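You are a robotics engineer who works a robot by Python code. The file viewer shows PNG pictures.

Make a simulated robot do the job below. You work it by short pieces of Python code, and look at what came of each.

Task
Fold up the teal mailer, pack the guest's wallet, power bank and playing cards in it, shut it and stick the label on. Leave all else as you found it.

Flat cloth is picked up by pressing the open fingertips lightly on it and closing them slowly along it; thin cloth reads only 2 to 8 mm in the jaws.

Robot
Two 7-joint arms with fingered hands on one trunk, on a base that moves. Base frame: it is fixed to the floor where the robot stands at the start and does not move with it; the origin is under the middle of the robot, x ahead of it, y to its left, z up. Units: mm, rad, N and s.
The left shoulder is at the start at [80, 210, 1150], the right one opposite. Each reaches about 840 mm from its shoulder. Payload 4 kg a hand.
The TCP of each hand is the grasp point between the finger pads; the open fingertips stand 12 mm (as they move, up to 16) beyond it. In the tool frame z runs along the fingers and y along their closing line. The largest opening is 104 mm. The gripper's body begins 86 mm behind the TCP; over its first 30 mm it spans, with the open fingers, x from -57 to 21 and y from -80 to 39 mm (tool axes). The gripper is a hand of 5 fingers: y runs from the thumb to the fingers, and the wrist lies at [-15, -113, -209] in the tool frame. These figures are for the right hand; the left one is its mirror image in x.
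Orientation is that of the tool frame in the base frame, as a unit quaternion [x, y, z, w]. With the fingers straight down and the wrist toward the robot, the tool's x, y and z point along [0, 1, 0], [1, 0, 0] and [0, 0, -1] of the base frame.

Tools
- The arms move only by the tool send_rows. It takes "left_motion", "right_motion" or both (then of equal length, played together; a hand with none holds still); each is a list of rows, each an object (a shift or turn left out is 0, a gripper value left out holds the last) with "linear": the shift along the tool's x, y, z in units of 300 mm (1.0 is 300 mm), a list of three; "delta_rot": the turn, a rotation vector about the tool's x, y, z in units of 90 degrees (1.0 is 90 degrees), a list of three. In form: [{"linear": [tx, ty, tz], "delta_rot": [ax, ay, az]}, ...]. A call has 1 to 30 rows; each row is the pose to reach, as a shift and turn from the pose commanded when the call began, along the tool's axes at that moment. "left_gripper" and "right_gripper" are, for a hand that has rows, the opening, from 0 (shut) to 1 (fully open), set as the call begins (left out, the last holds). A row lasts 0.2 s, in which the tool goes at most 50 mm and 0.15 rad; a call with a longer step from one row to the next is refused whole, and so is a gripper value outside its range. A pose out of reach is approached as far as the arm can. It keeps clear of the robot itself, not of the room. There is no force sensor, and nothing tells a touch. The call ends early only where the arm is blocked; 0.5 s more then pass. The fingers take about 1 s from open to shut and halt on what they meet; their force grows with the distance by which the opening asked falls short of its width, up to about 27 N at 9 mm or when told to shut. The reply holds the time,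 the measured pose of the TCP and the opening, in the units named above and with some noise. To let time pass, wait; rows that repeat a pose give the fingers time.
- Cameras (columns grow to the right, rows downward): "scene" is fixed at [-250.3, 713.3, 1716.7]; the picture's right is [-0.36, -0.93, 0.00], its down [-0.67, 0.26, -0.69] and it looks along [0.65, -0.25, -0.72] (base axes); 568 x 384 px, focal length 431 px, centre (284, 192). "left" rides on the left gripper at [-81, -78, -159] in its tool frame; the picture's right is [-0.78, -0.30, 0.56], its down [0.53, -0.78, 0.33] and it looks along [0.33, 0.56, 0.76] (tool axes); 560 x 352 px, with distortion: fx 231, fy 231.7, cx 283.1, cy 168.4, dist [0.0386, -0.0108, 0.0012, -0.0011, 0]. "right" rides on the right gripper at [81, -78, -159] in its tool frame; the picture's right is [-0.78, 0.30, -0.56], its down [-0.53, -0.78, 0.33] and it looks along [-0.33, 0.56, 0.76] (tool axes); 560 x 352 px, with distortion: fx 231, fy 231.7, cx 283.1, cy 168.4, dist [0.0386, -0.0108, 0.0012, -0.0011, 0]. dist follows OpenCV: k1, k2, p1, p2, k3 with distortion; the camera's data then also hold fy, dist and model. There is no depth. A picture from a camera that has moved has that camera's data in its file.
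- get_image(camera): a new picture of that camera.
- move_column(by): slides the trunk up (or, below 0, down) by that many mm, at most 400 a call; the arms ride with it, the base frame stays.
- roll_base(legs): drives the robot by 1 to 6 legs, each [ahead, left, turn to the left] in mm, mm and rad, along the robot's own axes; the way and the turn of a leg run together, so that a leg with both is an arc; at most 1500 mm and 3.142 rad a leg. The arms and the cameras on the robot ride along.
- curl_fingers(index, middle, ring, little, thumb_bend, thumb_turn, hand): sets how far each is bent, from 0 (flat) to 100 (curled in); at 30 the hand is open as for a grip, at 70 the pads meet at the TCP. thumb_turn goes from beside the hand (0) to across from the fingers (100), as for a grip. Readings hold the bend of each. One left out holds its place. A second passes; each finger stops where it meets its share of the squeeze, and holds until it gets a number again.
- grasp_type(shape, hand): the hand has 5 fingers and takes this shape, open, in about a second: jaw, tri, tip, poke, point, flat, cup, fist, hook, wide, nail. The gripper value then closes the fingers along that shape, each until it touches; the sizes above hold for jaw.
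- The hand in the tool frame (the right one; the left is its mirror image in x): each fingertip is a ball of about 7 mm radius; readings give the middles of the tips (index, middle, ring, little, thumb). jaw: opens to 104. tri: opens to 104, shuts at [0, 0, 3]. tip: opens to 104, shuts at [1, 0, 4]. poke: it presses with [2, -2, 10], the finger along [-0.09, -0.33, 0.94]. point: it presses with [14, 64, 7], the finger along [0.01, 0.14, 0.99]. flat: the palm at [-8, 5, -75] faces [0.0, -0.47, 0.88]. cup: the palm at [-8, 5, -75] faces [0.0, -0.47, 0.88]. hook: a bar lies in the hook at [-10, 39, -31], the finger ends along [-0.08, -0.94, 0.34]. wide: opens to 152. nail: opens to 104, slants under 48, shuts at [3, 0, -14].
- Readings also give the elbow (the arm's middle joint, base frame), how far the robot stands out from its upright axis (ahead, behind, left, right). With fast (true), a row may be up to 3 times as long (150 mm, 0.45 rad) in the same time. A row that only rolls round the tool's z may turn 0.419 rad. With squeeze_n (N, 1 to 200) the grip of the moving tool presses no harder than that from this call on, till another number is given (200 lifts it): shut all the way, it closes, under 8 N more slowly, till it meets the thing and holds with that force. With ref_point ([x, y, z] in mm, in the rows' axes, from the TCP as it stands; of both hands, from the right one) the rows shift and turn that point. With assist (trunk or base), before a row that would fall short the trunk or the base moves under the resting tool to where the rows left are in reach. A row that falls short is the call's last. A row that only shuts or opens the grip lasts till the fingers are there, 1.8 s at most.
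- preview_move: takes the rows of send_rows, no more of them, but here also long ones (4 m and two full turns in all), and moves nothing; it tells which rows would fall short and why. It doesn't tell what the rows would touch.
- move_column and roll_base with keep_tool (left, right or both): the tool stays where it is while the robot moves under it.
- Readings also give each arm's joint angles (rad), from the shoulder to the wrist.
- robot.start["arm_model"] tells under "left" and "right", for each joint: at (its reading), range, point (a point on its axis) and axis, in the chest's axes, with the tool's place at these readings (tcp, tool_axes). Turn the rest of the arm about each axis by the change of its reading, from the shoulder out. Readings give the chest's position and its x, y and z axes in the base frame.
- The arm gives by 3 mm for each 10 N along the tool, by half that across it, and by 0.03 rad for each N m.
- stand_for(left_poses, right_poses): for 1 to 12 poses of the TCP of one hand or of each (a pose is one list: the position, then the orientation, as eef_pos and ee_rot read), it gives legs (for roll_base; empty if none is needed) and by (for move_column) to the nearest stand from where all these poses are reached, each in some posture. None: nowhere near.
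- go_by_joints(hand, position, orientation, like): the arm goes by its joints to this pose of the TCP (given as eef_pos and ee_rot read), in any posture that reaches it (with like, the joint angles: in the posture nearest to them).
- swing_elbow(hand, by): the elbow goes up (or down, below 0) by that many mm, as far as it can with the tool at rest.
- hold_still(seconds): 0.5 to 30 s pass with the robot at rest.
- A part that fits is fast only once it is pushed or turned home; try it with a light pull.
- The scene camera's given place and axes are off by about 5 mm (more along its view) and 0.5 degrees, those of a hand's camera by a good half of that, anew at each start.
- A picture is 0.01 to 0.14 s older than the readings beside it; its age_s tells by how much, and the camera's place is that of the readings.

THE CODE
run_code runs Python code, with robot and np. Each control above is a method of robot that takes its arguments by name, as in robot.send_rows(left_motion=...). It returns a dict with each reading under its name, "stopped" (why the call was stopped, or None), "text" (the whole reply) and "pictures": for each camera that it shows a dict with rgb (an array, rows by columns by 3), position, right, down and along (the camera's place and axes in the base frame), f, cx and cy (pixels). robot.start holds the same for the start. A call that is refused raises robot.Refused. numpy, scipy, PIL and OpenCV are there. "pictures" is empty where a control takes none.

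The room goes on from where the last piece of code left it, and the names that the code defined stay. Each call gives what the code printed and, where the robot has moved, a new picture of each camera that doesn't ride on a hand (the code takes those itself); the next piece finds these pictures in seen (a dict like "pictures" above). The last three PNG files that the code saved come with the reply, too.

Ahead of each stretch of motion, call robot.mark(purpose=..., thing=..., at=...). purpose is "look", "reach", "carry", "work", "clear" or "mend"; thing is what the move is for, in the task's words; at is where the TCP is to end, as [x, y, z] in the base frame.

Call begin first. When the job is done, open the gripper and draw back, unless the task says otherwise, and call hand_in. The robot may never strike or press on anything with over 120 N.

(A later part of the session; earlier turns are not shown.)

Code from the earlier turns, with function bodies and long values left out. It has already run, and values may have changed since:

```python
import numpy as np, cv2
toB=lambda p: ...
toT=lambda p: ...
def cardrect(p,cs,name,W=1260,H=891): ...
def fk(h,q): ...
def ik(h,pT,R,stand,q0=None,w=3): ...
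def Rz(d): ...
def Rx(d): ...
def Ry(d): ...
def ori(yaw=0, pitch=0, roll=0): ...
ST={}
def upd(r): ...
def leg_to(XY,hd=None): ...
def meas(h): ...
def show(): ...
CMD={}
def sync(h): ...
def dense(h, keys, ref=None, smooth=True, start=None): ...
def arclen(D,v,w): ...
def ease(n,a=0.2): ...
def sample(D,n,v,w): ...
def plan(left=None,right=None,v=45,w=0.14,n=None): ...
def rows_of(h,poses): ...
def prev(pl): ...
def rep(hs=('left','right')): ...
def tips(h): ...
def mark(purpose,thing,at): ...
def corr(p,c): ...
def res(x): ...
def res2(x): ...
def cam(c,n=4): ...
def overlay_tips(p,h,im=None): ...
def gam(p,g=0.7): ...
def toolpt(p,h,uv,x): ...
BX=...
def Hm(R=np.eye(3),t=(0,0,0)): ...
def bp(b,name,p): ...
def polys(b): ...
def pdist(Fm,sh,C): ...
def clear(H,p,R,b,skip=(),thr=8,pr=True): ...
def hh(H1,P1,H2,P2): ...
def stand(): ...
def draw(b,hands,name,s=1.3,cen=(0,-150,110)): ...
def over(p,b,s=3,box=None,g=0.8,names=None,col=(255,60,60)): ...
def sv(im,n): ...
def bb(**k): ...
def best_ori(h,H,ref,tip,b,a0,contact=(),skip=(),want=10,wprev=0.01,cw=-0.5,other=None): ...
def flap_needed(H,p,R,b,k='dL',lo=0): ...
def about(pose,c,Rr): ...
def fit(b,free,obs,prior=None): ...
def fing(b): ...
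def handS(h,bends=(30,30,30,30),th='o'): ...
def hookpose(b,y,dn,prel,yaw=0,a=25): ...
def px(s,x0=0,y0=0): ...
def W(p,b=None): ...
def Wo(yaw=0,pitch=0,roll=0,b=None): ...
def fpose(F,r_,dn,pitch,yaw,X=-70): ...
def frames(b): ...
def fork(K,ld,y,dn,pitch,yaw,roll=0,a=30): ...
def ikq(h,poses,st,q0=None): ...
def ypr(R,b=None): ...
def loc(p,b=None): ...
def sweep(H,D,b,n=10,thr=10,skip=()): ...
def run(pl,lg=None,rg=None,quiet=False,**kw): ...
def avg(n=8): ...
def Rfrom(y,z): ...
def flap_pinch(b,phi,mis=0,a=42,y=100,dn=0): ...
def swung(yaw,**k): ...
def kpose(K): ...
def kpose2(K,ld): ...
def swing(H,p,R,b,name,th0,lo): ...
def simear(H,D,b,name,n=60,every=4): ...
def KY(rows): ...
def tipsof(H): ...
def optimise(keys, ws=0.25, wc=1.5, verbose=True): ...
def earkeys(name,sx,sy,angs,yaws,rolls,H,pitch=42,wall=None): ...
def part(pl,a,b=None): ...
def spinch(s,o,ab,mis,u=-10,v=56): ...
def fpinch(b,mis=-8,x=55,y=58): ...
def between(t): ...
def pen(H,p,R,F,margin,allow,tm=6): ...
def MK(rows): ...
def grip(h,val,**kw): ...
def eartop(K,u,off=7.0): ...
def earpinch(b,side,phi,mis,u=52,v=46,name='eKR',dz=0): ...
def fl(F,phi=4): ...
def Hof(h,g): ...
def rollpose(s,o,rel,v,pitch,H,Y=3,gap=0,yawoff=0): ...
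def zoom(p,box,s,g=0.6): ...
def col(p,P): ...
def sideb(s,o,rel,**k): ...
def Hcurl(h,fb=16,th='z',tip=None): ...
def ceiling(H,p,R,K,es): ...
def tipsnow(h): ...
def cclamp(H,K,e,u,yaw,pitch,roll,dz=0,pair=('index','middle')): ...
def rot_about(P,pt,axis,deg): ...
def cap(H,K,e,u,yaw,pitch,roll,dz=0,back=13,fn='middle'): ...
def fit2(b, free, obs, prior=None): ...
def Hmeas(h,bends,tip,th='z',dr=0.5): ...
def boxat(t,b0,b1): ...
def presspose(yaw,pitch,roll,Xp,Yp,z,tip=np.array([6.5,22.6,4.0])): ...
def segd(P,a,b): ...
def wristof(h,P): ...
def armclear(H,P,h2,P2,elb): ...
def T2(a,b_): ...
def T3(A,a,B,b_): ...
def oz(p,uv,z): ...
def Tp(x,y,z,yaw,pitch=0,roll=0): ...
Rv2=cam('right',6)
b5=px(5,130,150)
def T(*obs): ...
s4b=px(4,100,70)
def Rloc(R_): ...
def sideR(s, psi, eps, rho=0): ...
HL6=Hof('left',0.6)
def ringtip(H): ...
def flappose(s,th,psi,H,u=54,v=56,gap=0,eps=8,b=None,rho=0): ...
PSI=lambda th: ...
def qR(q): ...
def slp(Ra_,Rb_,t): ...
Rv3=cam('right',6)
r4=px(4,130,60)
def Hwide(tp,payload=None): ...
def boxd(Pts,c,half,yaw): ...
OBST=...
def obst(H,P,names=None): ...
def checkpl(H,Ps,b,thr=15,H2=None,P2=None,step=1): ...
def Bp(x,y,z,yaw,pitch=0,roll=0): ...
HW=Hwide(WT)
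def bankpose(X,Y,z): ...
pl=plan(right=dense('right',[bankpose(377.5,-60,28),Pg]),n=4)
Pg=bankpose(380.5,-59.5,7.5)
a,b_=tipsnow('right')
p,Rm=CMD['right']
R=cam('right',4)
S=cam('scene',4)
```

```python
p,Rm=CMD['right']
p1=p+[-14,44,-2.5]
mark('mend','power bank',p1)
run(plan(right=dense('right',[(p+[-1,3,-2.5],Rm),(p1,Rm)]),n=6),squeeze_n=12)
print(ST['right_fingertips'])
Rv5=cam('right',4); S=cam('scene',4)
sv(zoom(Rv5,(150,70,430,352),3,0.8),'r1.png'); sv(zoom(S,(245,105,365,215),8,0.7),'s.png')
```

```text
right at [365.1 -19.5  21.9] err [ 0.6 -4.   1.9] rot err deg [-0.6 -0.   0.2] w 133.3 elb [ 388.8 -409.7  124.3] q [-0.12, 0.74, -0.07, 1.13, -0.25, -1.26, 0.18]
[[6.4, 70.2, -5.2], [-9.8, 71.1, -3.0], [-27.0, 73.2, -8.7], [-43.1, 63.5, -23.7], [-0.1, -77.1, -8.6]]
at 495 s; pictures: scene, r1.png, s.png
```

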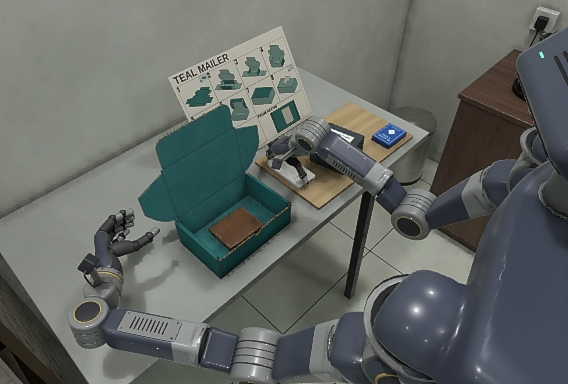

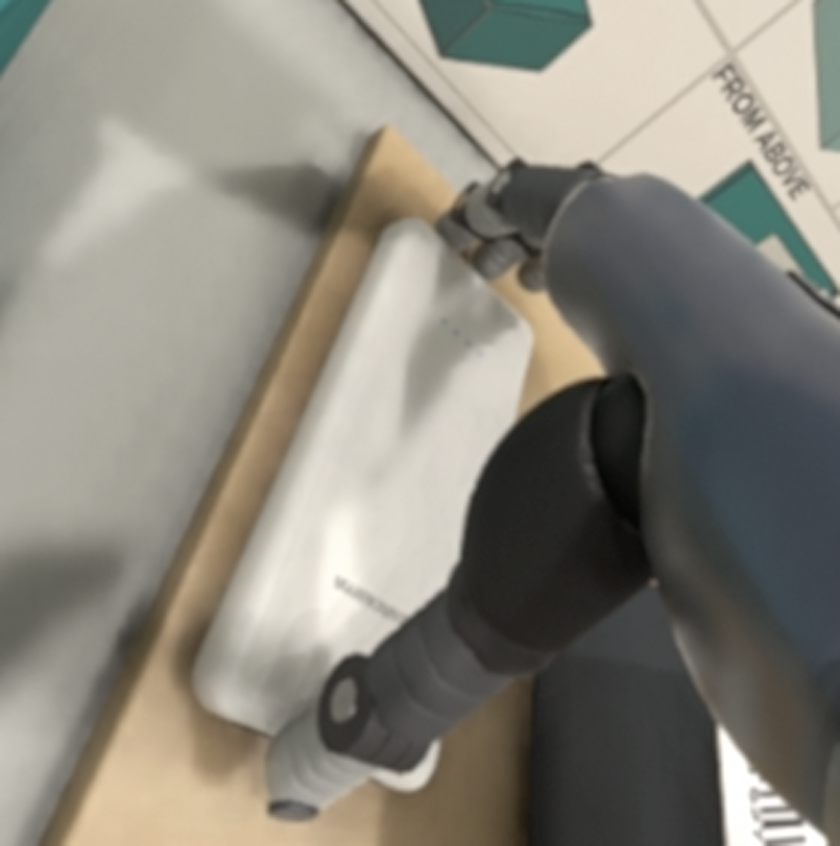

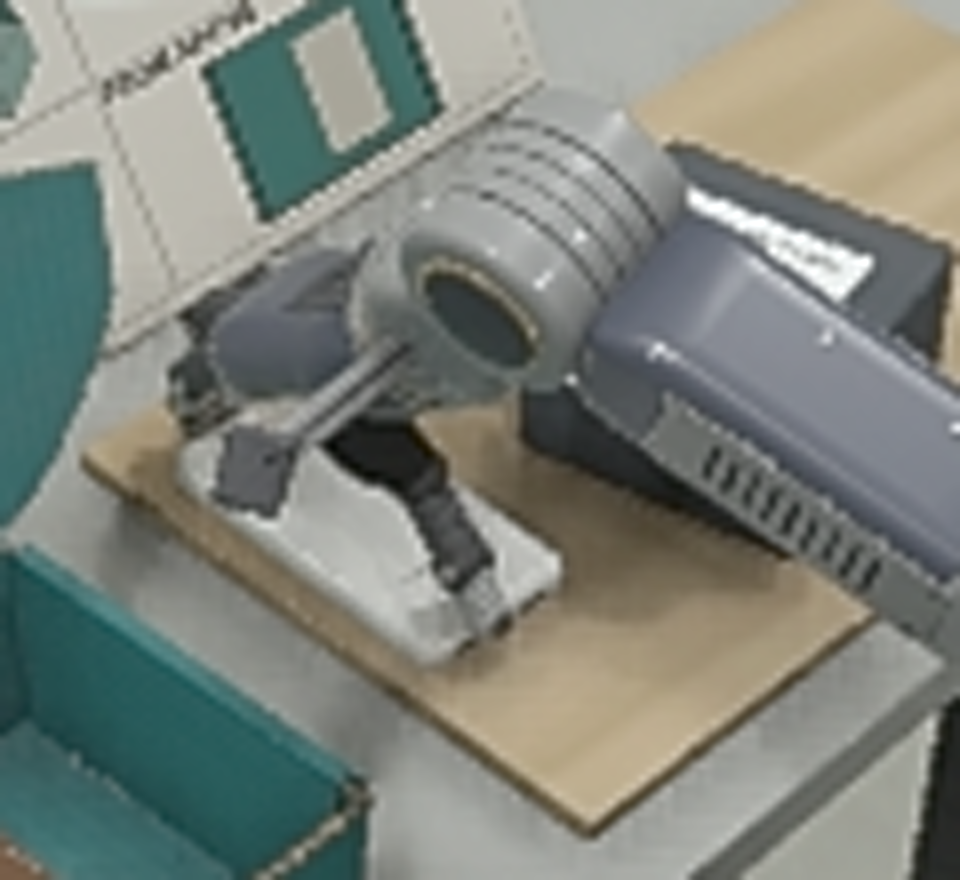

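```python
q3=px(3,150,70)
l1,l2_,t1=oz(Rv5,q3(445,322),26),oz(Rv5,q3(479,352),26),oz(Rv5,q3(335,581),25.5)
print(l1,l2_,t1)
old=np.array([[381.2,-19.3],[399.3,-19.9],[369.7,-99.5]]); new=np.array([l1,l2_,t1])[:,:2]
A=old-old.mean(0); B=new-new.mean(0); ang=np.degrees(np.arctan2((A[:,0]*B[:,1]-A[:,1]*B[:,0]).sum(),(A*B).sum()))
cB=new.mean(0)+Rz(ang)[:2,:2]@(np.array([386.8,-61.3])-old.mean(0)); yB=-3.3+ang; print(cB,yB)
OBST['bank']=((cB[0],cB[1],17),(35,70.5,8.5),yB); OBST['label']=((485.5,-84.5,84.5),(59,39,2.5),11.3)
H9=Hof('right',0.86)
Pg=Tp(cB[0],cB[1]-5,20.5,90+yB,0)
print(obst(H9,Pg),clear(H9,Pg[0],Pg[1],BX,thr=40))
ikq('right',[('g',Pg)],stand(),np.array(ST['right_joint angles']))
p,Rm=CMD['right']
keys=[(p+[0,-3,22],Rm),Tp(372,-38,72,30,0,-5),Tp(376,-32,68,70,0,0),Tp(cB[0],cB[1]-5,48,90+yB,0)]
pl=plan(right=dense('right',keys),v=40,w=0.145)
checkpl(H9,pl['right'],BX,thr=25); print(); checkpl(HW,pl['right'][:6],BX,thr=25)
```

```text
[368.   19.4  26. ] [384.8  18.6  26. ] [356.8 -60.8  25.5]
[373.4 -22.6] -2.723154879023487
{'disp': (15, 'thumb3'), 'label': (16, 'thenar'), 'cards': (217, 'wrist'), 'bank': (8, 'middle3'), 'card': 99} table:9(index3)
   g err 1 [0.15, 1.32, -0.5, 0.08, 1.14, -1.46, -1.74] elb [ 462. -317.  268.] wr [487. -19. 230.] d 598
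0 [364. -18.  40.] [ -3.   1. -10.]  {'bank': (4, 'thumb3')} 
1 [365. -22.  51.] [ 2.  1. -9.]  {'bank': (15, 'index3')} 
2 [367. -28.  61.] [10.  0. -8.]  {'bank': (24, 'index3')} 
3 [369. -34.  68.] [17.  0. -7.]   
4 [371. -37.  71.] [25. -0. -6.]  {'label': (24, 'thumb3')} 
5 [372. -38.  72.] [33. -0. -5.]  {'label': (16, 'thumb3')} 
6 [373. -37.  72.] [40. -0. -4.]  {'label': (8, 'thumb3')} 
7 [374. -36.  71.] [48. -0. -3.]  {'label': (1, 'thumb3')} 
8 [375. -35.  70.] [56. -0. -2.]  {'label': (-5, 'thumb3')} 
9 [376. -33.  69.] [64. -0. -1.]  {'disp': (23, 'thumb3'), 'label': (-8, 'thumb3')} 
10 [376. -32.  68.] [71.  0.  0.]  {'disp': (19, 'thumb3'), 'label': (0, 'thumb3')} 
11 [375. -30.  61.] [79.  0.  0.]  {'disp': (16, 'thumb2'), 'label': (7, 'thumb2')} 
12 [374. -29.  53.] [84.  0.  0.]  {'disp': (15, 'thumb3'), 'label': (13, 'thumb2'), 'bank': (21, 'middle3')} 
13 [373. -28.  48.] [87.  0.  0.]  {'disp': (15, 'thumb3'), 'label': (17, 'thumb2'), 'bank': (18, 'middle3')} 

0 [364. -18.  40.] [ -3.   1. -10.]  {'bank': (21, 'thumb3')} 
1 [365. -22.  51.] [ 2.  1. -9.]   
2 [367. -28.  61.] [10.  0. -8.]   
3 [369. -34.  68.] [17.  0. -7.]   
4 [371. -37.  71.] [25. -0. -6.]  {'label': (16, 'thumb3')} 
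5 [372. -38.  72.] [33. -0. -5.]  {'label': (4, 'thumb3')}
at 495 s; pictures: none, as the robot has not moved
```

```python
mark('mend','power bank',CMD['right'][0])
r=robot.roll_base(legs=[[40,0,0]],keep_tool='both'); upd(r); print(r['stopped'],stand()); rep()
Rv5=cam('right',4)
sv(zoom(Rv5,(150,70,430,352),3,0.8),'r1.png')
def cmdcheck(h):
    a,b_=tipsnow(h); t=np.array(ST[h+'_fingertips']); return np.round((b_-t).mean(0),1)
print(cmdcheck('left'),cmdcheck('right'))
```

```text
None [ 200.8 -635.5  356.8]
left at [-76.4 -13.1 162.7] err [-1.   1.   1.5] rot err deg [ 0.   0.  -0.1] w 62.7 elb [ -86.7 -393.7  118. ] q [0.45, 0.71, 0.23, 1.02, 1.29, -1.43, 0.07]
right at [364.7 -17.3  22.8] err [ 0.2 -1.8  2.8] rot err deg [-0.4 -0.   0.2] w 130.8 elb [ 394.2 -402.8  100.7] q [-0.12, 0.62, -0.07, 1.33, -0.25, -1.34, 0.17]
[-1.2  1.5  0.1] [-0.6 -1.  -1.3]
at 497 s; pictures: scene, r1.png
```

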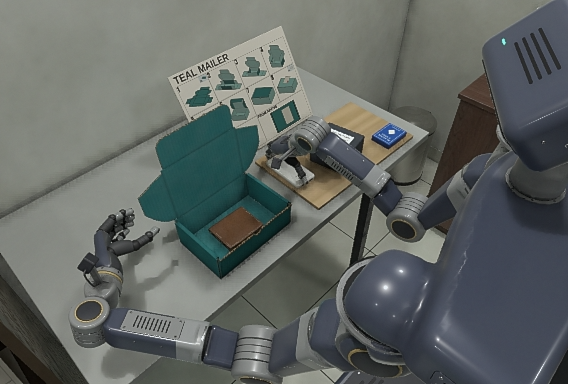

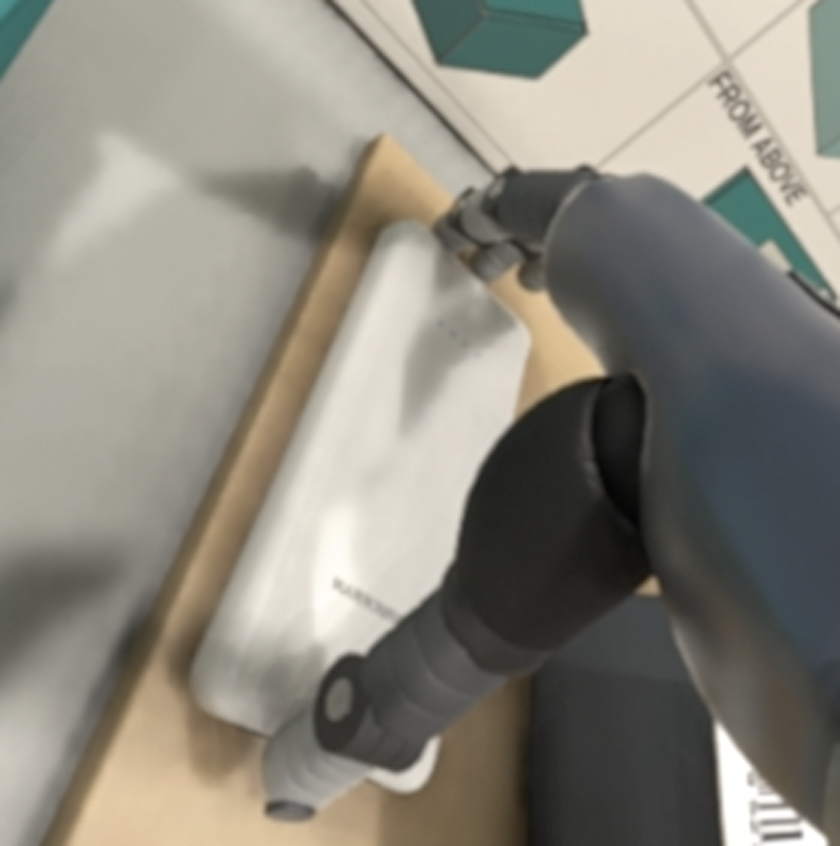

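```python
l1,l2_,t1=oz(Rv5,q3(441,325),26),oz(Rv5,q3(476,355),26),oz(Rv5,q3(332,581),25.5)
new=np.array([l1,l2_,t1])[:,:2]; B=new-new.mean(0); ang=np.degrees(np.arctan2((A[:,0]*B[:,1]-A[:,1]*B[:,0]).sum(),(A*B).sum()))
cB=new.mean(0)+Rz(ang)[:2,:2]@(np.array([386.8,-61.3])-old.mean(0)); yB=-3.3+ang; print(cB,yB)
OBST['bank']=((cB[0],cB[1],17),(35,70.5,8.5),yB)
p,Rm=CMD['right']
keys=[(p+[-1,0,22],Rm),Tp(360,-14,52,28,0,-5),Tp(361,-15,50,62,0,0),Tp(cB[0]-3,cB[1]-2,44,90+yB,0)]
pl=plan(right=dense('right',keys),v=40,w=0.145)
checkpl(H9,pl['right'],BX,thr=25); print(); checkpl(HW,pl['right'][:6],BX,thr=25); prev(pl)
```

```text
[373.5 -22.1] -2.9428523026321414
0 [364. -16.  41.] [ -3.   1. -10.]  {'bank': (4, 'thumb3')} 
1 [363. -15.  46.] [ 2.  1. -9.]  {'bank': (9, 'index3')} 
2 [361. -15.  49.] [10.  0. -8.]  {'bank': (12, 'index3')} 
3 [361. -14.  51.] [17.  0. -7.]  {'bank': (14, 'index3')} 
4 [360. -14.  52.] [25. -0. -6.]  {'bank': (16, 'thumb3')} 
5 [360. -14.  52.] [33. -0. -4.]  {'bank': (16, 'middle3')} 
6 [360. -14.  52.] [40. -0. -3.]  {'label': (20, 'thumb2'), 'bank': (16, 'thumb3')} 
7 [360. -14.  51.] [48. -0. -2.]  {'label': (16, 'thumb2'), 'bank': (16, 'thumb3')} 
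8 [361. -15.  51.] [56. -0. -1.]  {'label': (15, 'thumb2'), 'bank': (15, 'thumb3')} 
9 [361. -15.  50.] [63.  0.  0.]  {'label': (16, 'thumb2'), 'bank': (14, 'thumb3')} 
10 [363. -17.  48.] [71.  0.  0.]  {'label': (18, 'thumb2'), 'bank': (13, 'thumb3')} 
11 [366. -20.  47.] [78.  0.  0.]  {'disp': (24, 'thumb3'), 'label': (19, 'thumb2'), 'bank': (13, 'thumb3')} 
12 [369. -22.  45.] [84.  0.  0.]  {'disp': (20, 'thumb3'), 'label': (20, 'thumb2'), 'bank': (13, 'thumb3')} 
13 [370. -24.  44.] [87.  0.  0.]  {'disp': (19, 'thumb3'), 'label': (20, 'thumb2'), 'bank': (14, 'thumb3')} 

0 [364. -16.  41.] [ -3.   1. -10.]  {'bank': (21, 'thumb3')} 
1 [363. -15.  46.] [ 2.  1. -9.]   
2 [361. -15.  49.] [10.  0. -8.]   
3 [361. -14.  51.] [17.  0. -7.]   
4 [360. -14.  52.] [25. -0. -6.]  {'label': (24, 'thumb3')} 
5 [360. -14.  52.] [33. -0. -4.]  {'label': (14, 'thumb3')} 
preview 14 rows: every row is in reach
right fingertips at the last pose, as now bent (base frame): [[557.0, 435.0, 891.0], [573.0, 441.0, 890.0], [587.0, 450.0, 896.0], [606.0, 445.0, 910.0], [617.0, 300.0, 895.0]]
at 497 s; pictures: scene
```

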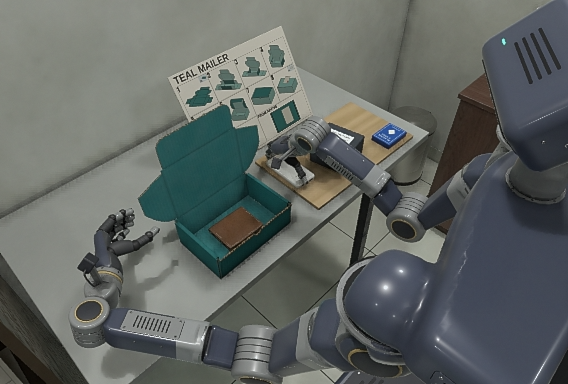

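```python
Pg=Tp(cB[0],cB[1]-3,21,90+yB,0)
keys=[(p+[-1,0,22],Rm),Tp(360,-14,52,28,0,-5),Tp(361,-15,50,62,0,0),Tp(cB[0]-1,cB[1]-3,42,90+yB-1,0),Pg]
pl=plan(right=dense('right',keys),v=40,w=0.145)
last=pl['right'][-1]; checkpl(H9,pl['right'][-4:],BX,thr=25)
mark('reach','power bank',Pg[0])
run(pl,rg=0.6,squeeze_n=200)
print(ST['right_fingertips']); print(tips('right'))
R=cam('right',4); S=cam('scene',4)
sv(zoom(R,(130,40,430,352),3,0.8),'r1.png'); sv(zoom(S,(245,105,365,215),8,0.7),'s.png')
```

```text
0 [366. -20.  48.] [74.  0.  0.]  {'label': (15, 'thumb2'), 'bank': (14, 'thumb3')} 
1 [371. -24.  45.] [82.  0.  0.]  {'disp': (19, 'thumb3'), 'label': (16, 'thumb2'), 'bank': (14, 'thumb3')} 
2 [373. -25.  38.] [86.  0.  0.]  {'disp': (16, 'thumb3'), 'label': (19, 'thumb2'), 'bank': (11, 'thumb3')} 
3 [373. -25.  21.] [87.  0.  0.] table:10(index3) {'disp': (16, 'thumb3'), 'label': (18, 'thenar'), 'bank': (8, 'middle3')} 
right at [373.1 -26.6  20.4] err [-0.4 -1.5 -0.6] rot err deg [-0.6  0.1  0. ] w 91.5 elb [ 455.7 -313.5  183.1] q [0.17, 1.03, -0.07, 0.64, 0.71, -1.69, -1.57]
[[6.0, 53.2, 4.1], [-11.4, 52.5, 4.2], [-27.6, 54.4, 0.4], [-42.0, 52.5, -17.0], [0.1, -52.5, 4.2]]
[[319.6 -29.9  16.5]
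 [321.2 -12.6  16.2]
 [320.2   3.7  19.8]
 [322.8  18.2  37.1]
 [425.5 -29.4  16.1]]
at 501 s; pictures: scene, r1.png, s.png
```

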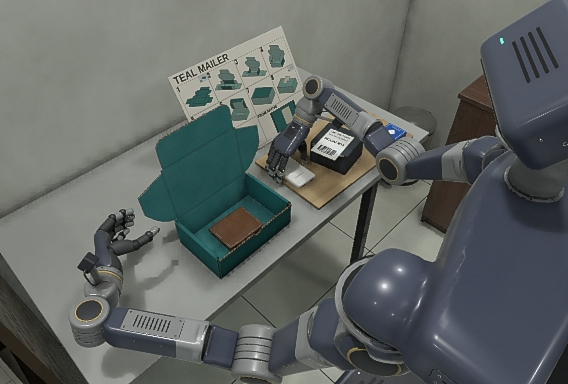

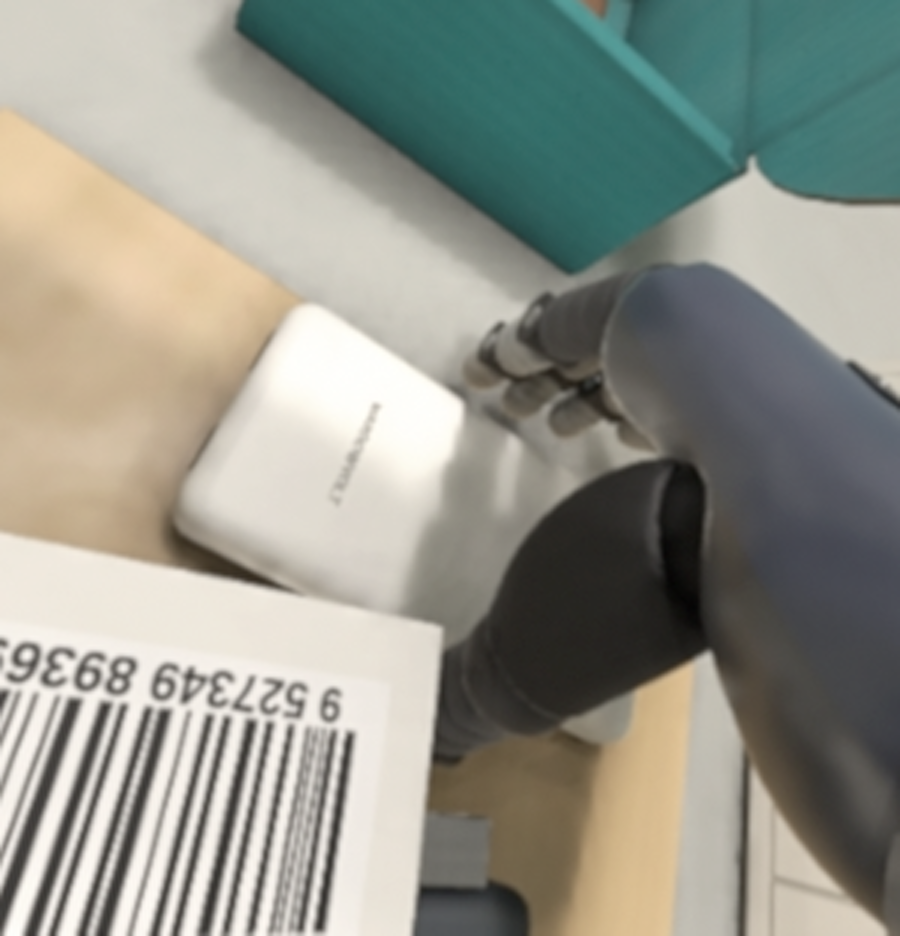

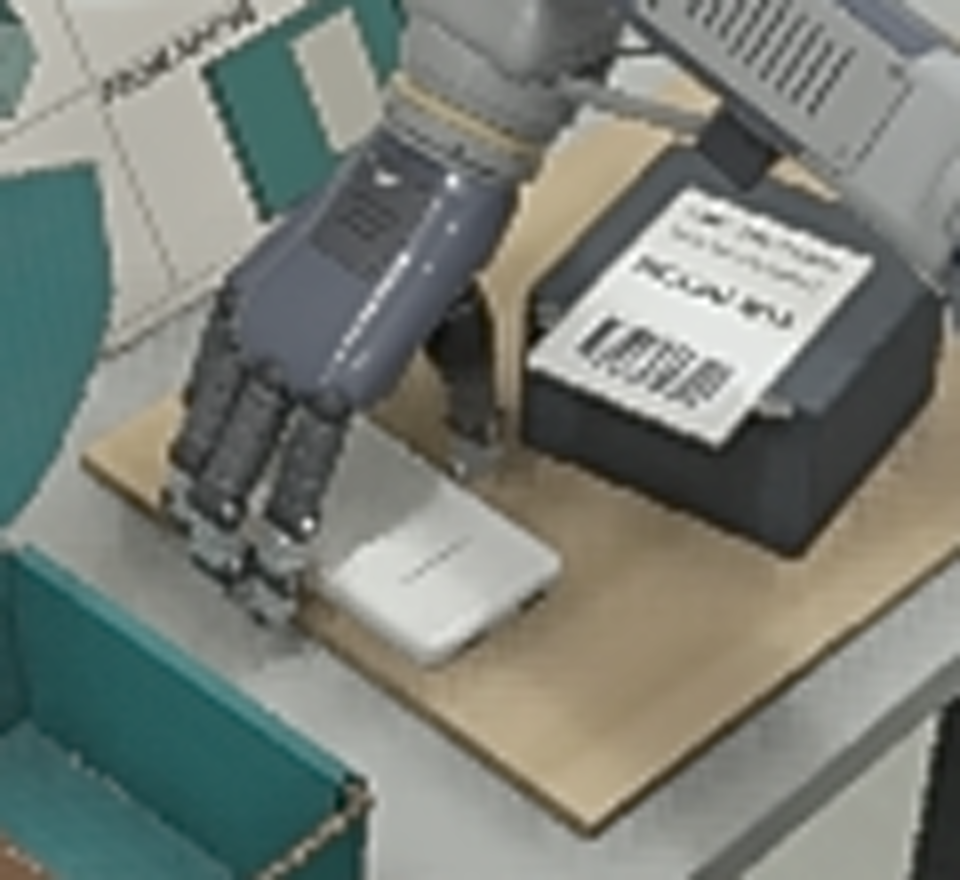

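```python
p,Rm=CMD['right']
run({'right':[(p+[0,0,1.2],Rm)]*5},rg=0.0,squeeze_n=22)
print(ST['right_fingertips']); a,b_=tipsnow('right'); print(b_)
Rg=cam('right',3)
mark('carry','power bank',p+[-3,0,22])
run(plan(right=dense('right',[(p+[-3,0,22],Rm)]),n=4))
print(ST['right_fingertips'])
R=cam('right',3); S=cam('scene',4)
sv(np.hstack([zoom(Rg,(160,100,400,352),3,0.8),zoom(R,(160,100,400,352),3,0.8)]),'r1.png'); sv(zoom(S,(245,105,365,215),8,0.7),'s.png')
```

```text
right at [373.9 -25.8  23.2] err [ 0.5 -0.7  1. ] rot err deg [-0.4  0.1  0. ] w 66.9 elb [ 453.7 -313.1  184.3] q [0.17, 1.03, -0.07, 0.64, 0.71, -1.7, -1.57]
[[5.8, 39.4, 3.8], [-10.7, 40.9, 4.5], [-27.4, 39.6, 0.7], [-42.9, 38.6, -12.5], [-0.3, -41.0, 2.6]]
[[  6.8  38.8   2.5]
 [-10.1  40.8   2.5]
 [-25.9  40.1  -1.5]
 [-42.2  38.  -13.5]
 [  0.3 -41.    1.5]]
right at [370.9 -24.4  44.7] err [0.4 0.7 1.7] rot err deg [-0.4  0.1  0. ] w 59.7 elb [ 452.1 -305.4  191.8] q [0.16, 1.05, -0.07, 0.67, 0.72, -1.74, -1.53]
[[5.8, 39.4, 3.8], [-10.5, 39.4, 4.4], [-28.1, 38.6, 0.4], [-42.0, 35.1, -12.5], [1.0, -38.0, 2.5]]
at 503 s; pictures: scene, r1.png, s.png
```

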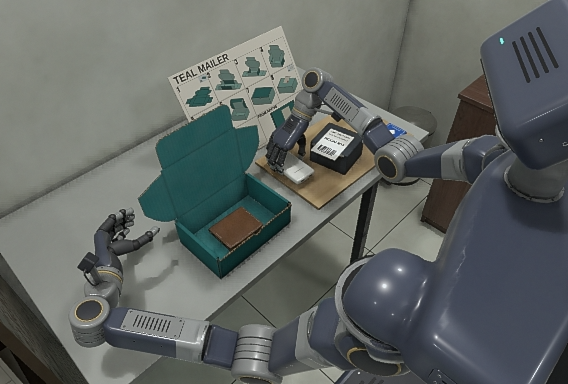

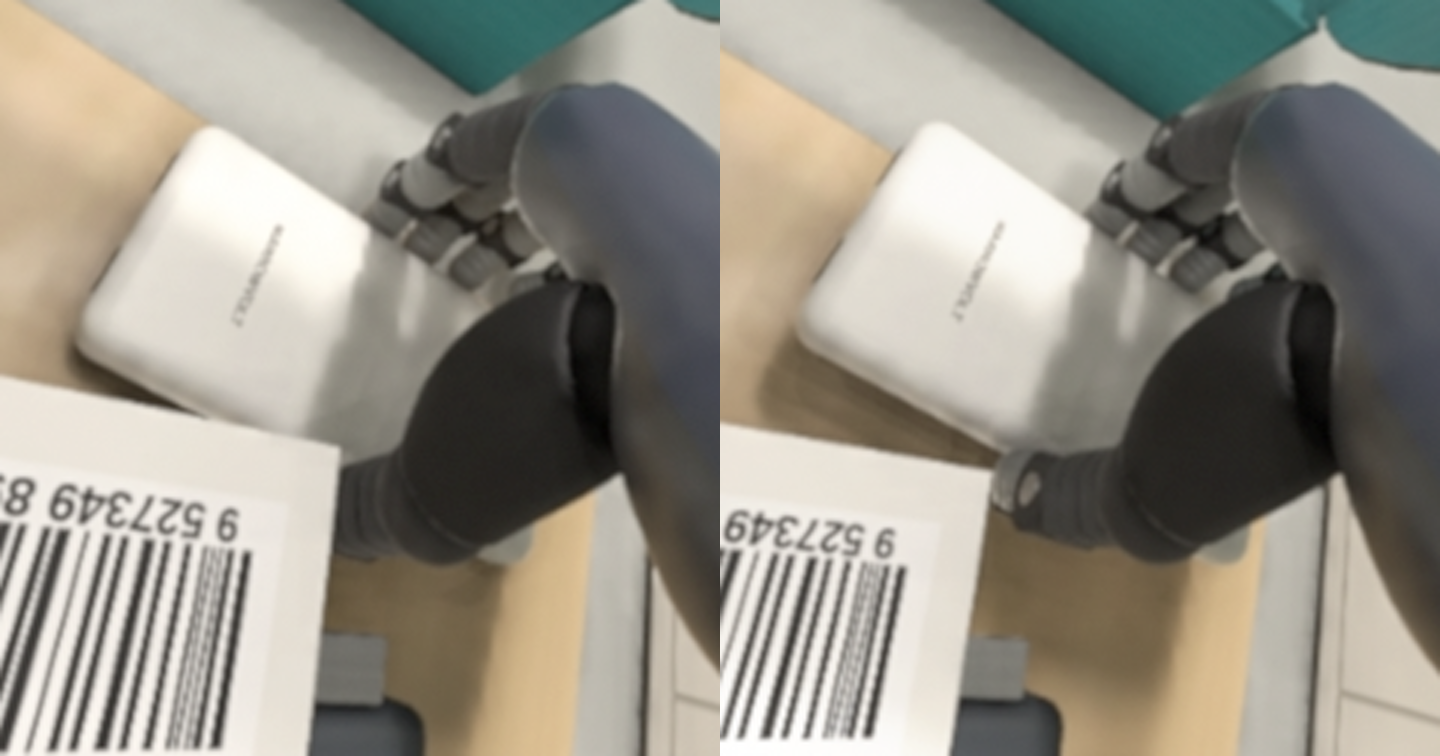

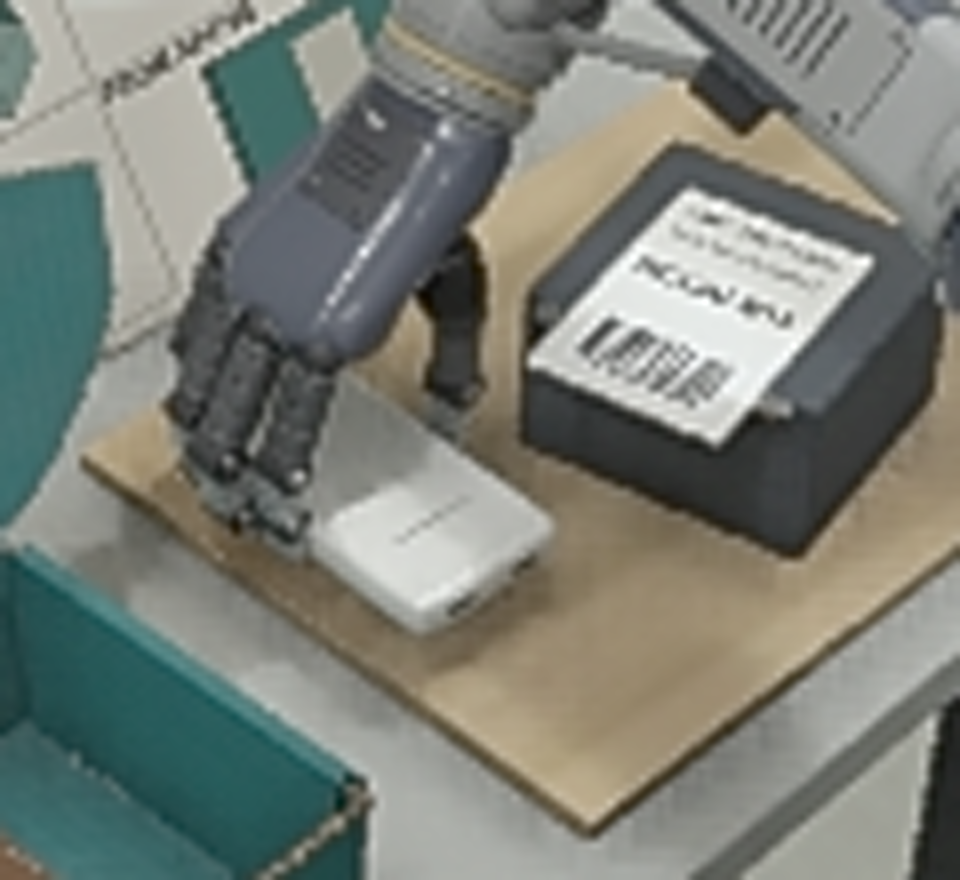

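```python
Hb=Hwide(ST['right_fingertips'],((141,70,16.5),(-3.5,0,6.2)))
OBST.pop('bank')
keys=[Tp(360,-36,80,85),Tp(325,-62,118,72),Tp(225,-78,126,35),Bp(15,-2,116,5),Bp(-3.5,1,75,0),Bp(-3.5,1,34.5,0)]
pl=plan(right=dense('right',keys),v=34,w=0.125)
checkpl(Hb,pl['right'],BX,thr=22,H2=HL6,P2=CMD['left']); prev(pl)
```

```text
0 [367. -29.  60.] [86.  0.  0.]  {'label': (19, 'thumb2')} 
1 [360. -36.  81.] [85.  0.  0.] dR:20(little1) {'label': (19, 'thumb3')} 
2 [346. -49. 103.] [79.  0.  0.] dR:14(little1)  
3 [325. -62. 118.] [72.  0.  0.] dR:20(little2)  
4 [306. -67. 121.] [65.  0.  0.] dR:16(load)  
5 [287. -72. 123.] [58.  0.  0.] dR:11(load)  
6 [268. -75. 125.] [51.  0.  0.] dR:13(load)  
7 [249. -77. 126.] [44.  0.  0.] dR:17(load)  
8 [229. -78. 126.] [36.  0.  0.] dR:22(load)  
9 [208. -78. 126.] [29.  0.  0.]   
10 [186. -77. 124.] [22.  0.  0.]   
11 [165. -75. 122.] [15.  0.  0.]   
12 [145. -74. 117.] [8. 0. 0.]   
13 [127. -72.  96.] [3. 0. 0.]   
14 [122. -71.  69.] [1. 0. 0.]   
15 [122. -71.  48.] [1. 0. 0.]   
16 [122. -71.  35.] [1. 0. 0.] floor:18(load) table:20(load)  
preview 17 rows: every row is in reach
right fingertips at the last pose, as now bent (base frame): [[476.0, 601.0, 874.0], [483.0, 585.0, 874.0], [491.0, 570.0, 878.0], [493.0, 556.0, 891.0], [409.0, 563.0, 876.0]]
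at 503 s; pictures: scene
```

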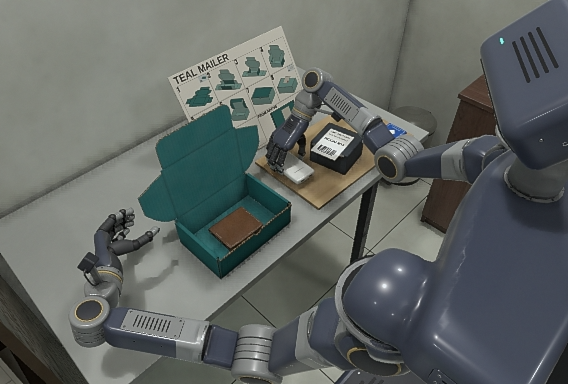

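```python
keys=[Tp(360,-42,78,85),Tp(325,-74,116,72),Tp(225,-88,126,35),Bp(15,-4,116,5),Bp(-3.5,1,75,0),Bp(-3.5,1,34.0,0)]
pl=plan(right=dense('right',keys),v=34,w=0.125)
checkpl(Hb,pl['right'][:8],BX,thr=20)
mark('carry','power bank',keys[-1][0])
run(pl)
print(ST['right_fingertips'])
R=cam('right',3); S=cam('scene',4)
sv(over(R,BX,2),'r2.png'); sv(over(S,BX,4,(100,70,400,354)),'s4.png')
```

```text
0 [367. -32.  59.] [86.  0.  0.]  {'label': (16, 'thumb2')} 
1 [360. -43.  79.] [85.  0.  0.]  {'label': (16, 'thumb3')} 
2 [346. -58.  99.] [79.  0.  0.]   
3 [326. -74. 116.] [72.  0.  0.]   
4 [307. -79. 119.] [65.  0.  0.]   
5 [288. -82. 122.] [58.  0.  0.]   
6 [269. -85. 124.] [51.  0.  0.]   
7 [249. -87. 125.] [44.  0.  0.]   
right at [121.6 -70.4  37.7] err [-0.7  0.5  3.7] rot err deg [-0.4  0.   0.3] w 59.3 elb [ 320.4 -390.5  120.5] q [-0.51, 0.74, -0.19, 1.21, -0.25, -1.42, 0.64]
[[6.9, 38.2, 4.2], [-10.5, 39.4, 4.4], [-28.1, 38.6, 0.4], [-42.0, 35.1, -12.5], [-0.2, -39.2, 3.2]]
at 507 s; pictures: scene, r2.png, s4.png
```

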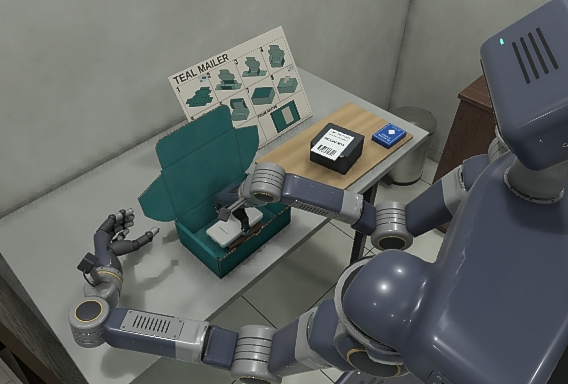

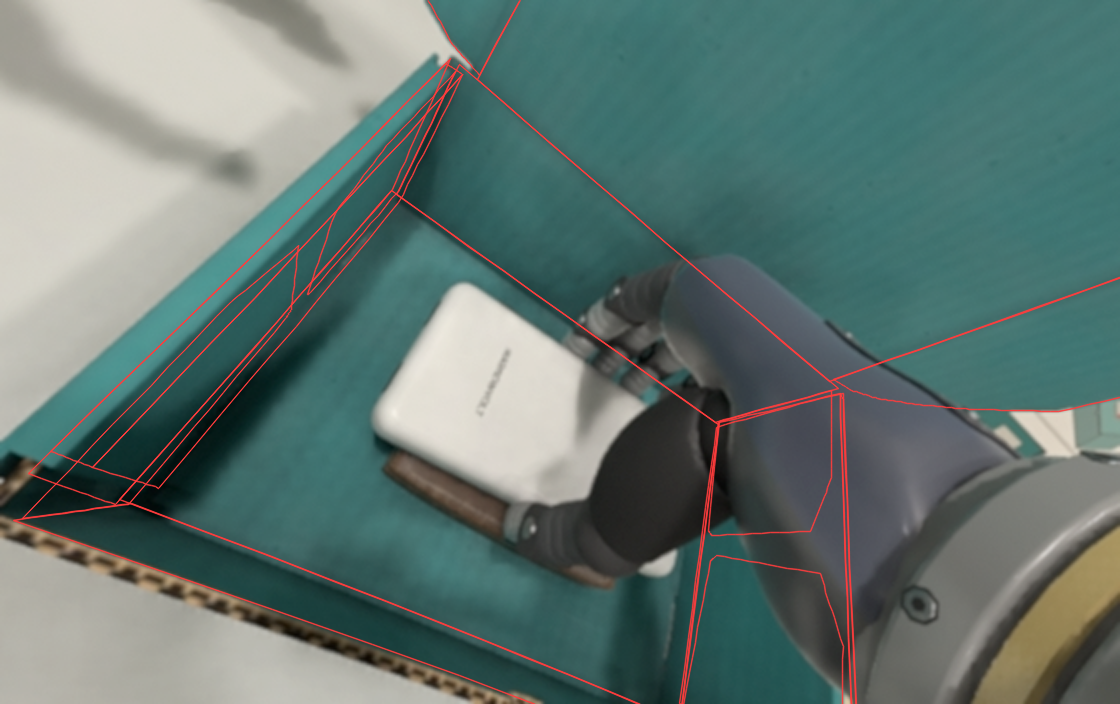

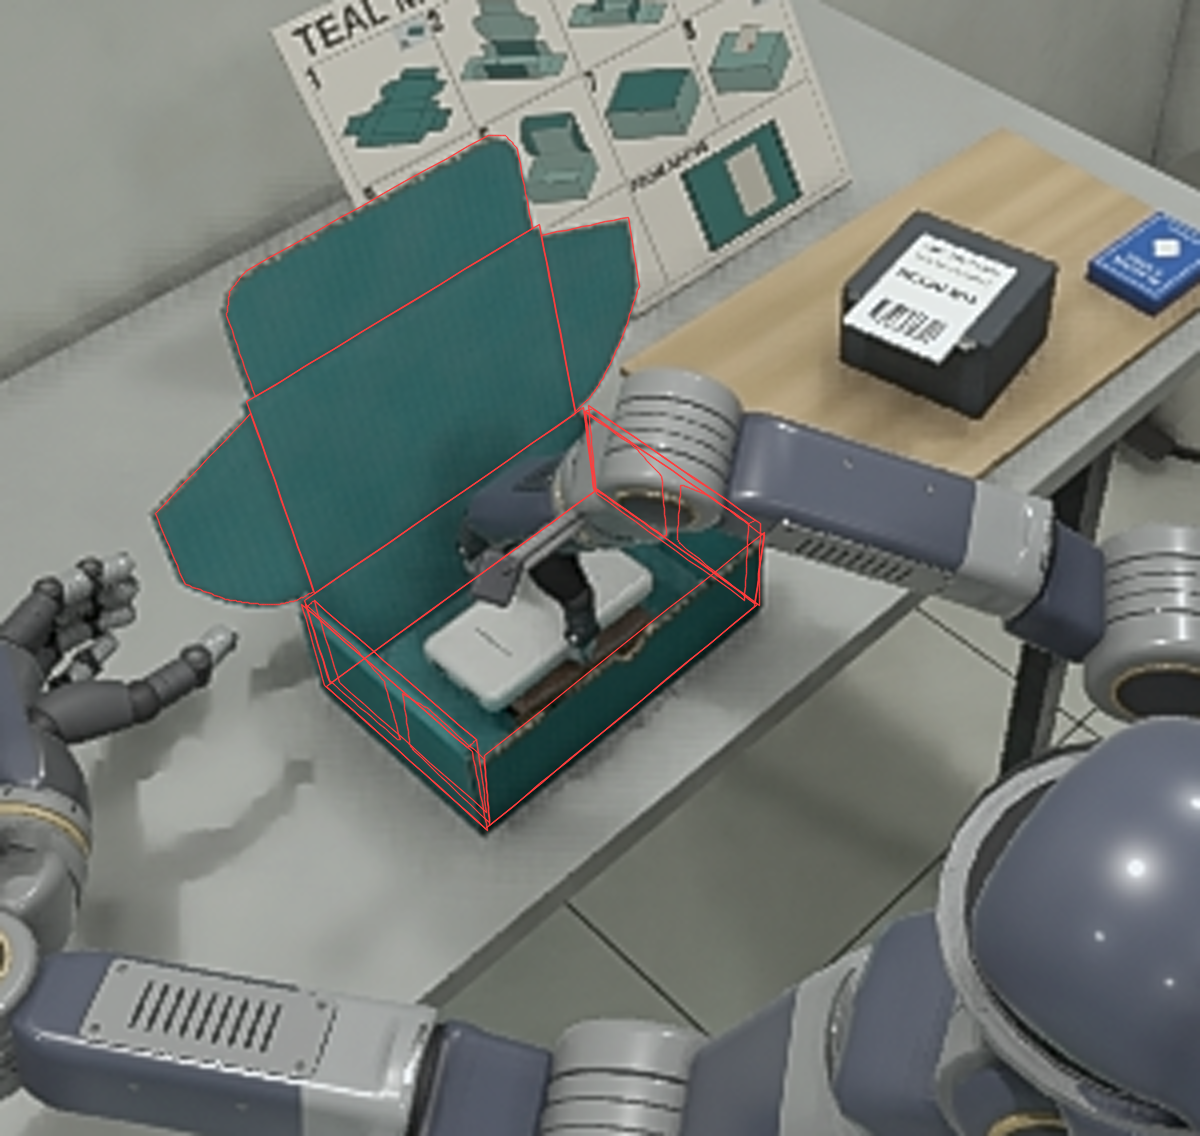

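```python
mark('clear','power bank',CMD['right'][0])
grip('right',0.57)
print(tipsnow('right')[1][[0,4],1])
H8=Hof('right',0.84)
keys=[Bp(-3.5,0,75,0),Bp(25,-10,116,0),Tp(330,-105,132,0),Tp(560,-132,130,-1),Tp(670,-138,100,-2),Tp(698,-138,66,-2)]
pl=plan(right=dense('right',keys),v=46,w=0.14)
checkpl(H8,pl['right'],BX,thr=20); prev(pl)
mark('reach','playing cards',keys[-1][0])
run(pl)
Rv6=cam('right',5); S=cam('scene',4)
sv(zoom(Rv6,(150,100,430,352),4,0.8),'r1.png'); sv(over(S,BX,4,(100,70,400,354)),'s4.png')
```

```text
right width 88.5 [36.0, 37.0, 37.0, 36.0, 36.0, 98.0]
[ 49.6 -54. ]
0 [122. -71.  58.] [1. 0. 0.] K:18(middle3) lid:19(little3)  
1 [126. -73.  88.] [1. 0. 0.]   
2 [150. -81. 116.] [1. 0. 0.]   
3 [193. -89. 124.] [1. 0. 0.]   
4 [237. -94. 129.] [1. 0. 0.]   
5 [282. -99. 131.] [0. 0. 0.]   
6 [ 326. -105.  132.] [0. 0. 0.]   
7 [ 371. -110.  132.] [-0.  0.  0.]   
8 [ 415. -116.  132.] [-0.  0.  0.]   
9 [ 459. -122.  131.] [-1.  0.  0.]   
10 [ 504. -127.  131.] [-1.  0.  0.]   
11 [ 548. -131.  130.] [-1.  0.  0.]   
12 [ 593. -134.  127.] [-1.  0.  0.]   
13 [ 636. -137.  115.] [-2.  0.  0.]   
14 [ 669. -138.  100.] [-2.  0.  0.]   
15 [ 688. -138.   81.] [-2.  0.  0.]   
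16 [ 698. -138.   66.] [-2.  0.  0.]   
preview 17 rows: every row is in reach
right fingertips at the last pose, as now bent (base frame): [[665.0, 52.0, 905.0], [671.0, 35.0, 905.0], [678.0, 20.0, 908.0], [684.0, 7.0, 925.0], [572.0, 7.0, 907.0]]
right at [ 699.1 -140.8   67.5] err [ 1.1 -2.8  1.5] rot err deg [-0.4  0.   0.2] w 88.0 elb [ 504.1 -405.9  112.2] q [0.6, 0.7, 0.29, 1.4, 0.27, -1.63, -0.75]
at 513 s; pictures: scene, r1.png, s4.png
```

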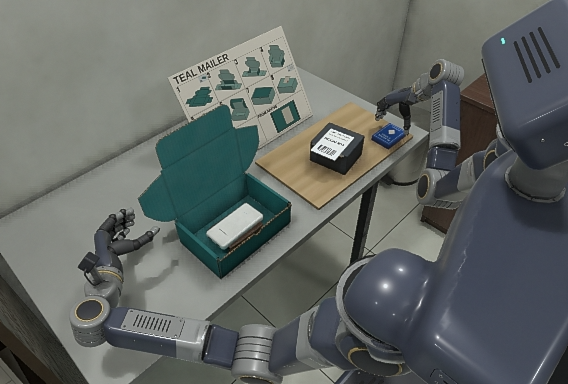

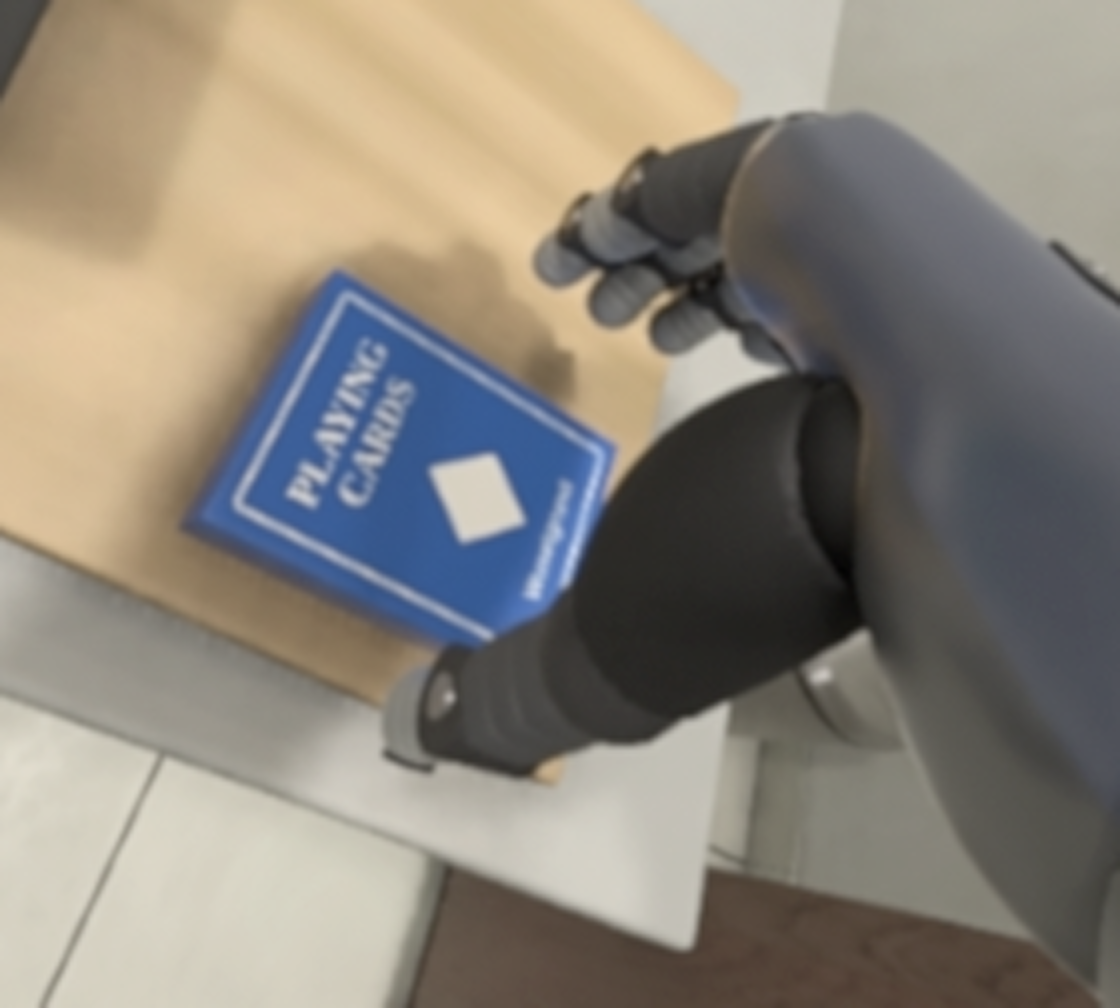

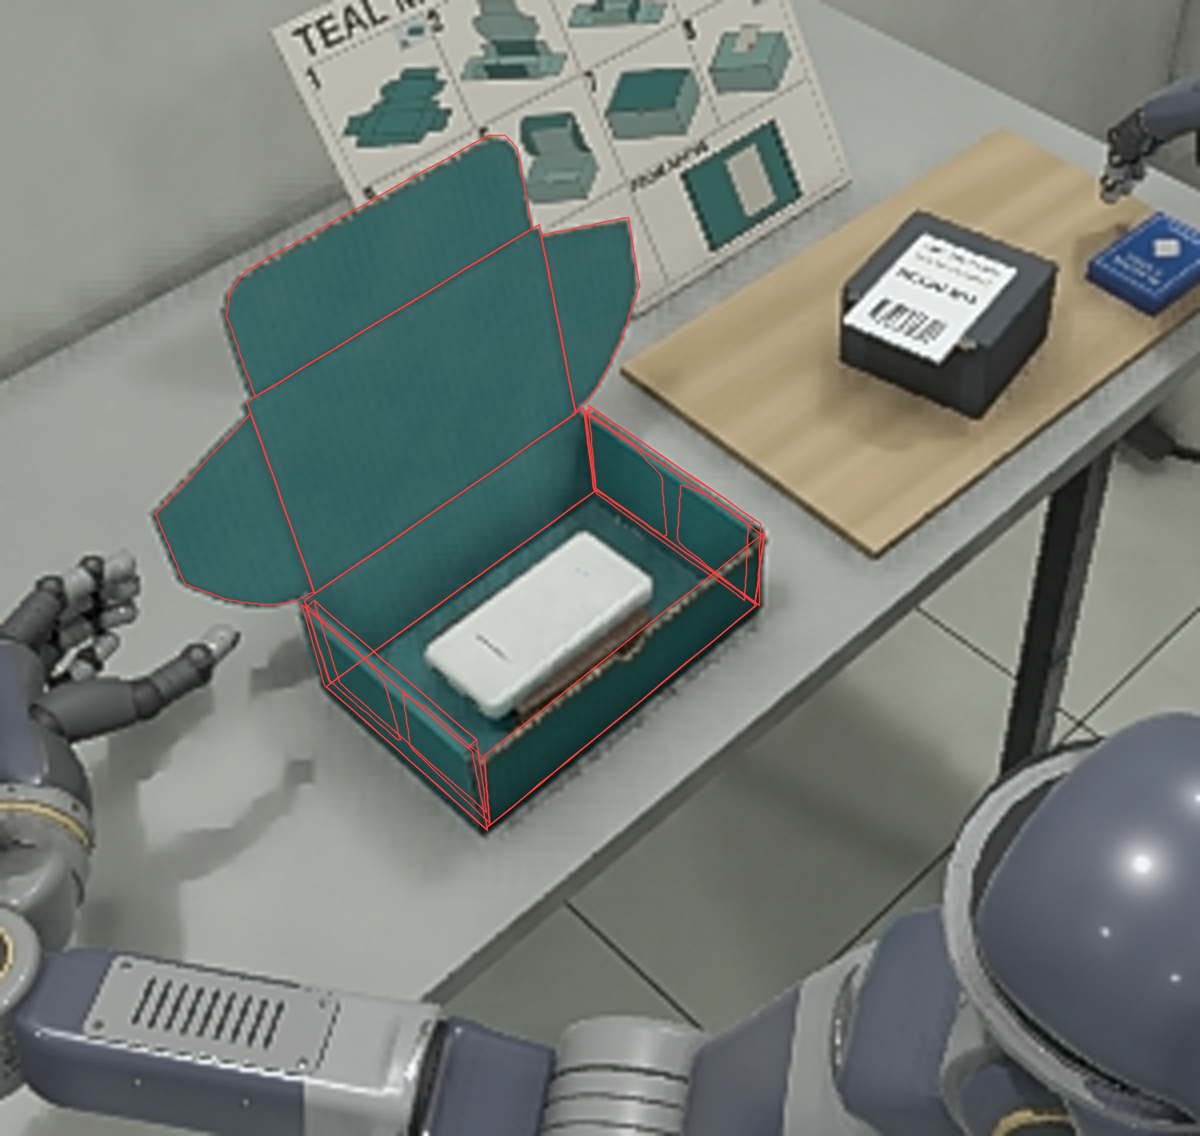

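```python
w4=px(4,150,100)
print(T((Rv6,w4(477,498)),(Rv2,b5(1002,912))),T((Rv6,w4(345,292)),(Rv3,r4(260,1002))))
C=np.array([oz(Rv6,w4(*q),28) for q in [(343,268),(617,447),(207,524)]]); print(C, (C[1]+C[2])/2, np.degrees(np.arctan2(*(C[1]-C[0])[[1,0]])), np.degrees(np.arctan2(*(C[0]-C[2])[[0,1]])))
print(oz(Rv6,w4(182,525),8.5))
print('bank in box',[np.round(loc(oz(S,s4b(*q),39))) for q in [(423,650),(585,526),(657,578),(492,710)]])
```

```text
(array([ 707. , -140.1,   33.8]), array([0.5, 0.5])) (array([ 658.3, -108.8,   31.7]), array([1., 1.]))
[[ 655.1 -101.7   28. ]
 [ 745.8 -105.3   28. ]
 [ 653.7 -169.2   28. ]] [ 699.8 -137.2   28. ] -2.272950298730685 1.1881865505924791
[ 652.7 -167.2    8.5]
bank in box [array([-73.,  27.,  39.]), array([66., 30., 39.]), array([ 67., -36.,  39.]), array([-74., -38.,  39.])]
at 513 s; pictures: none, as the robot has not moved
```

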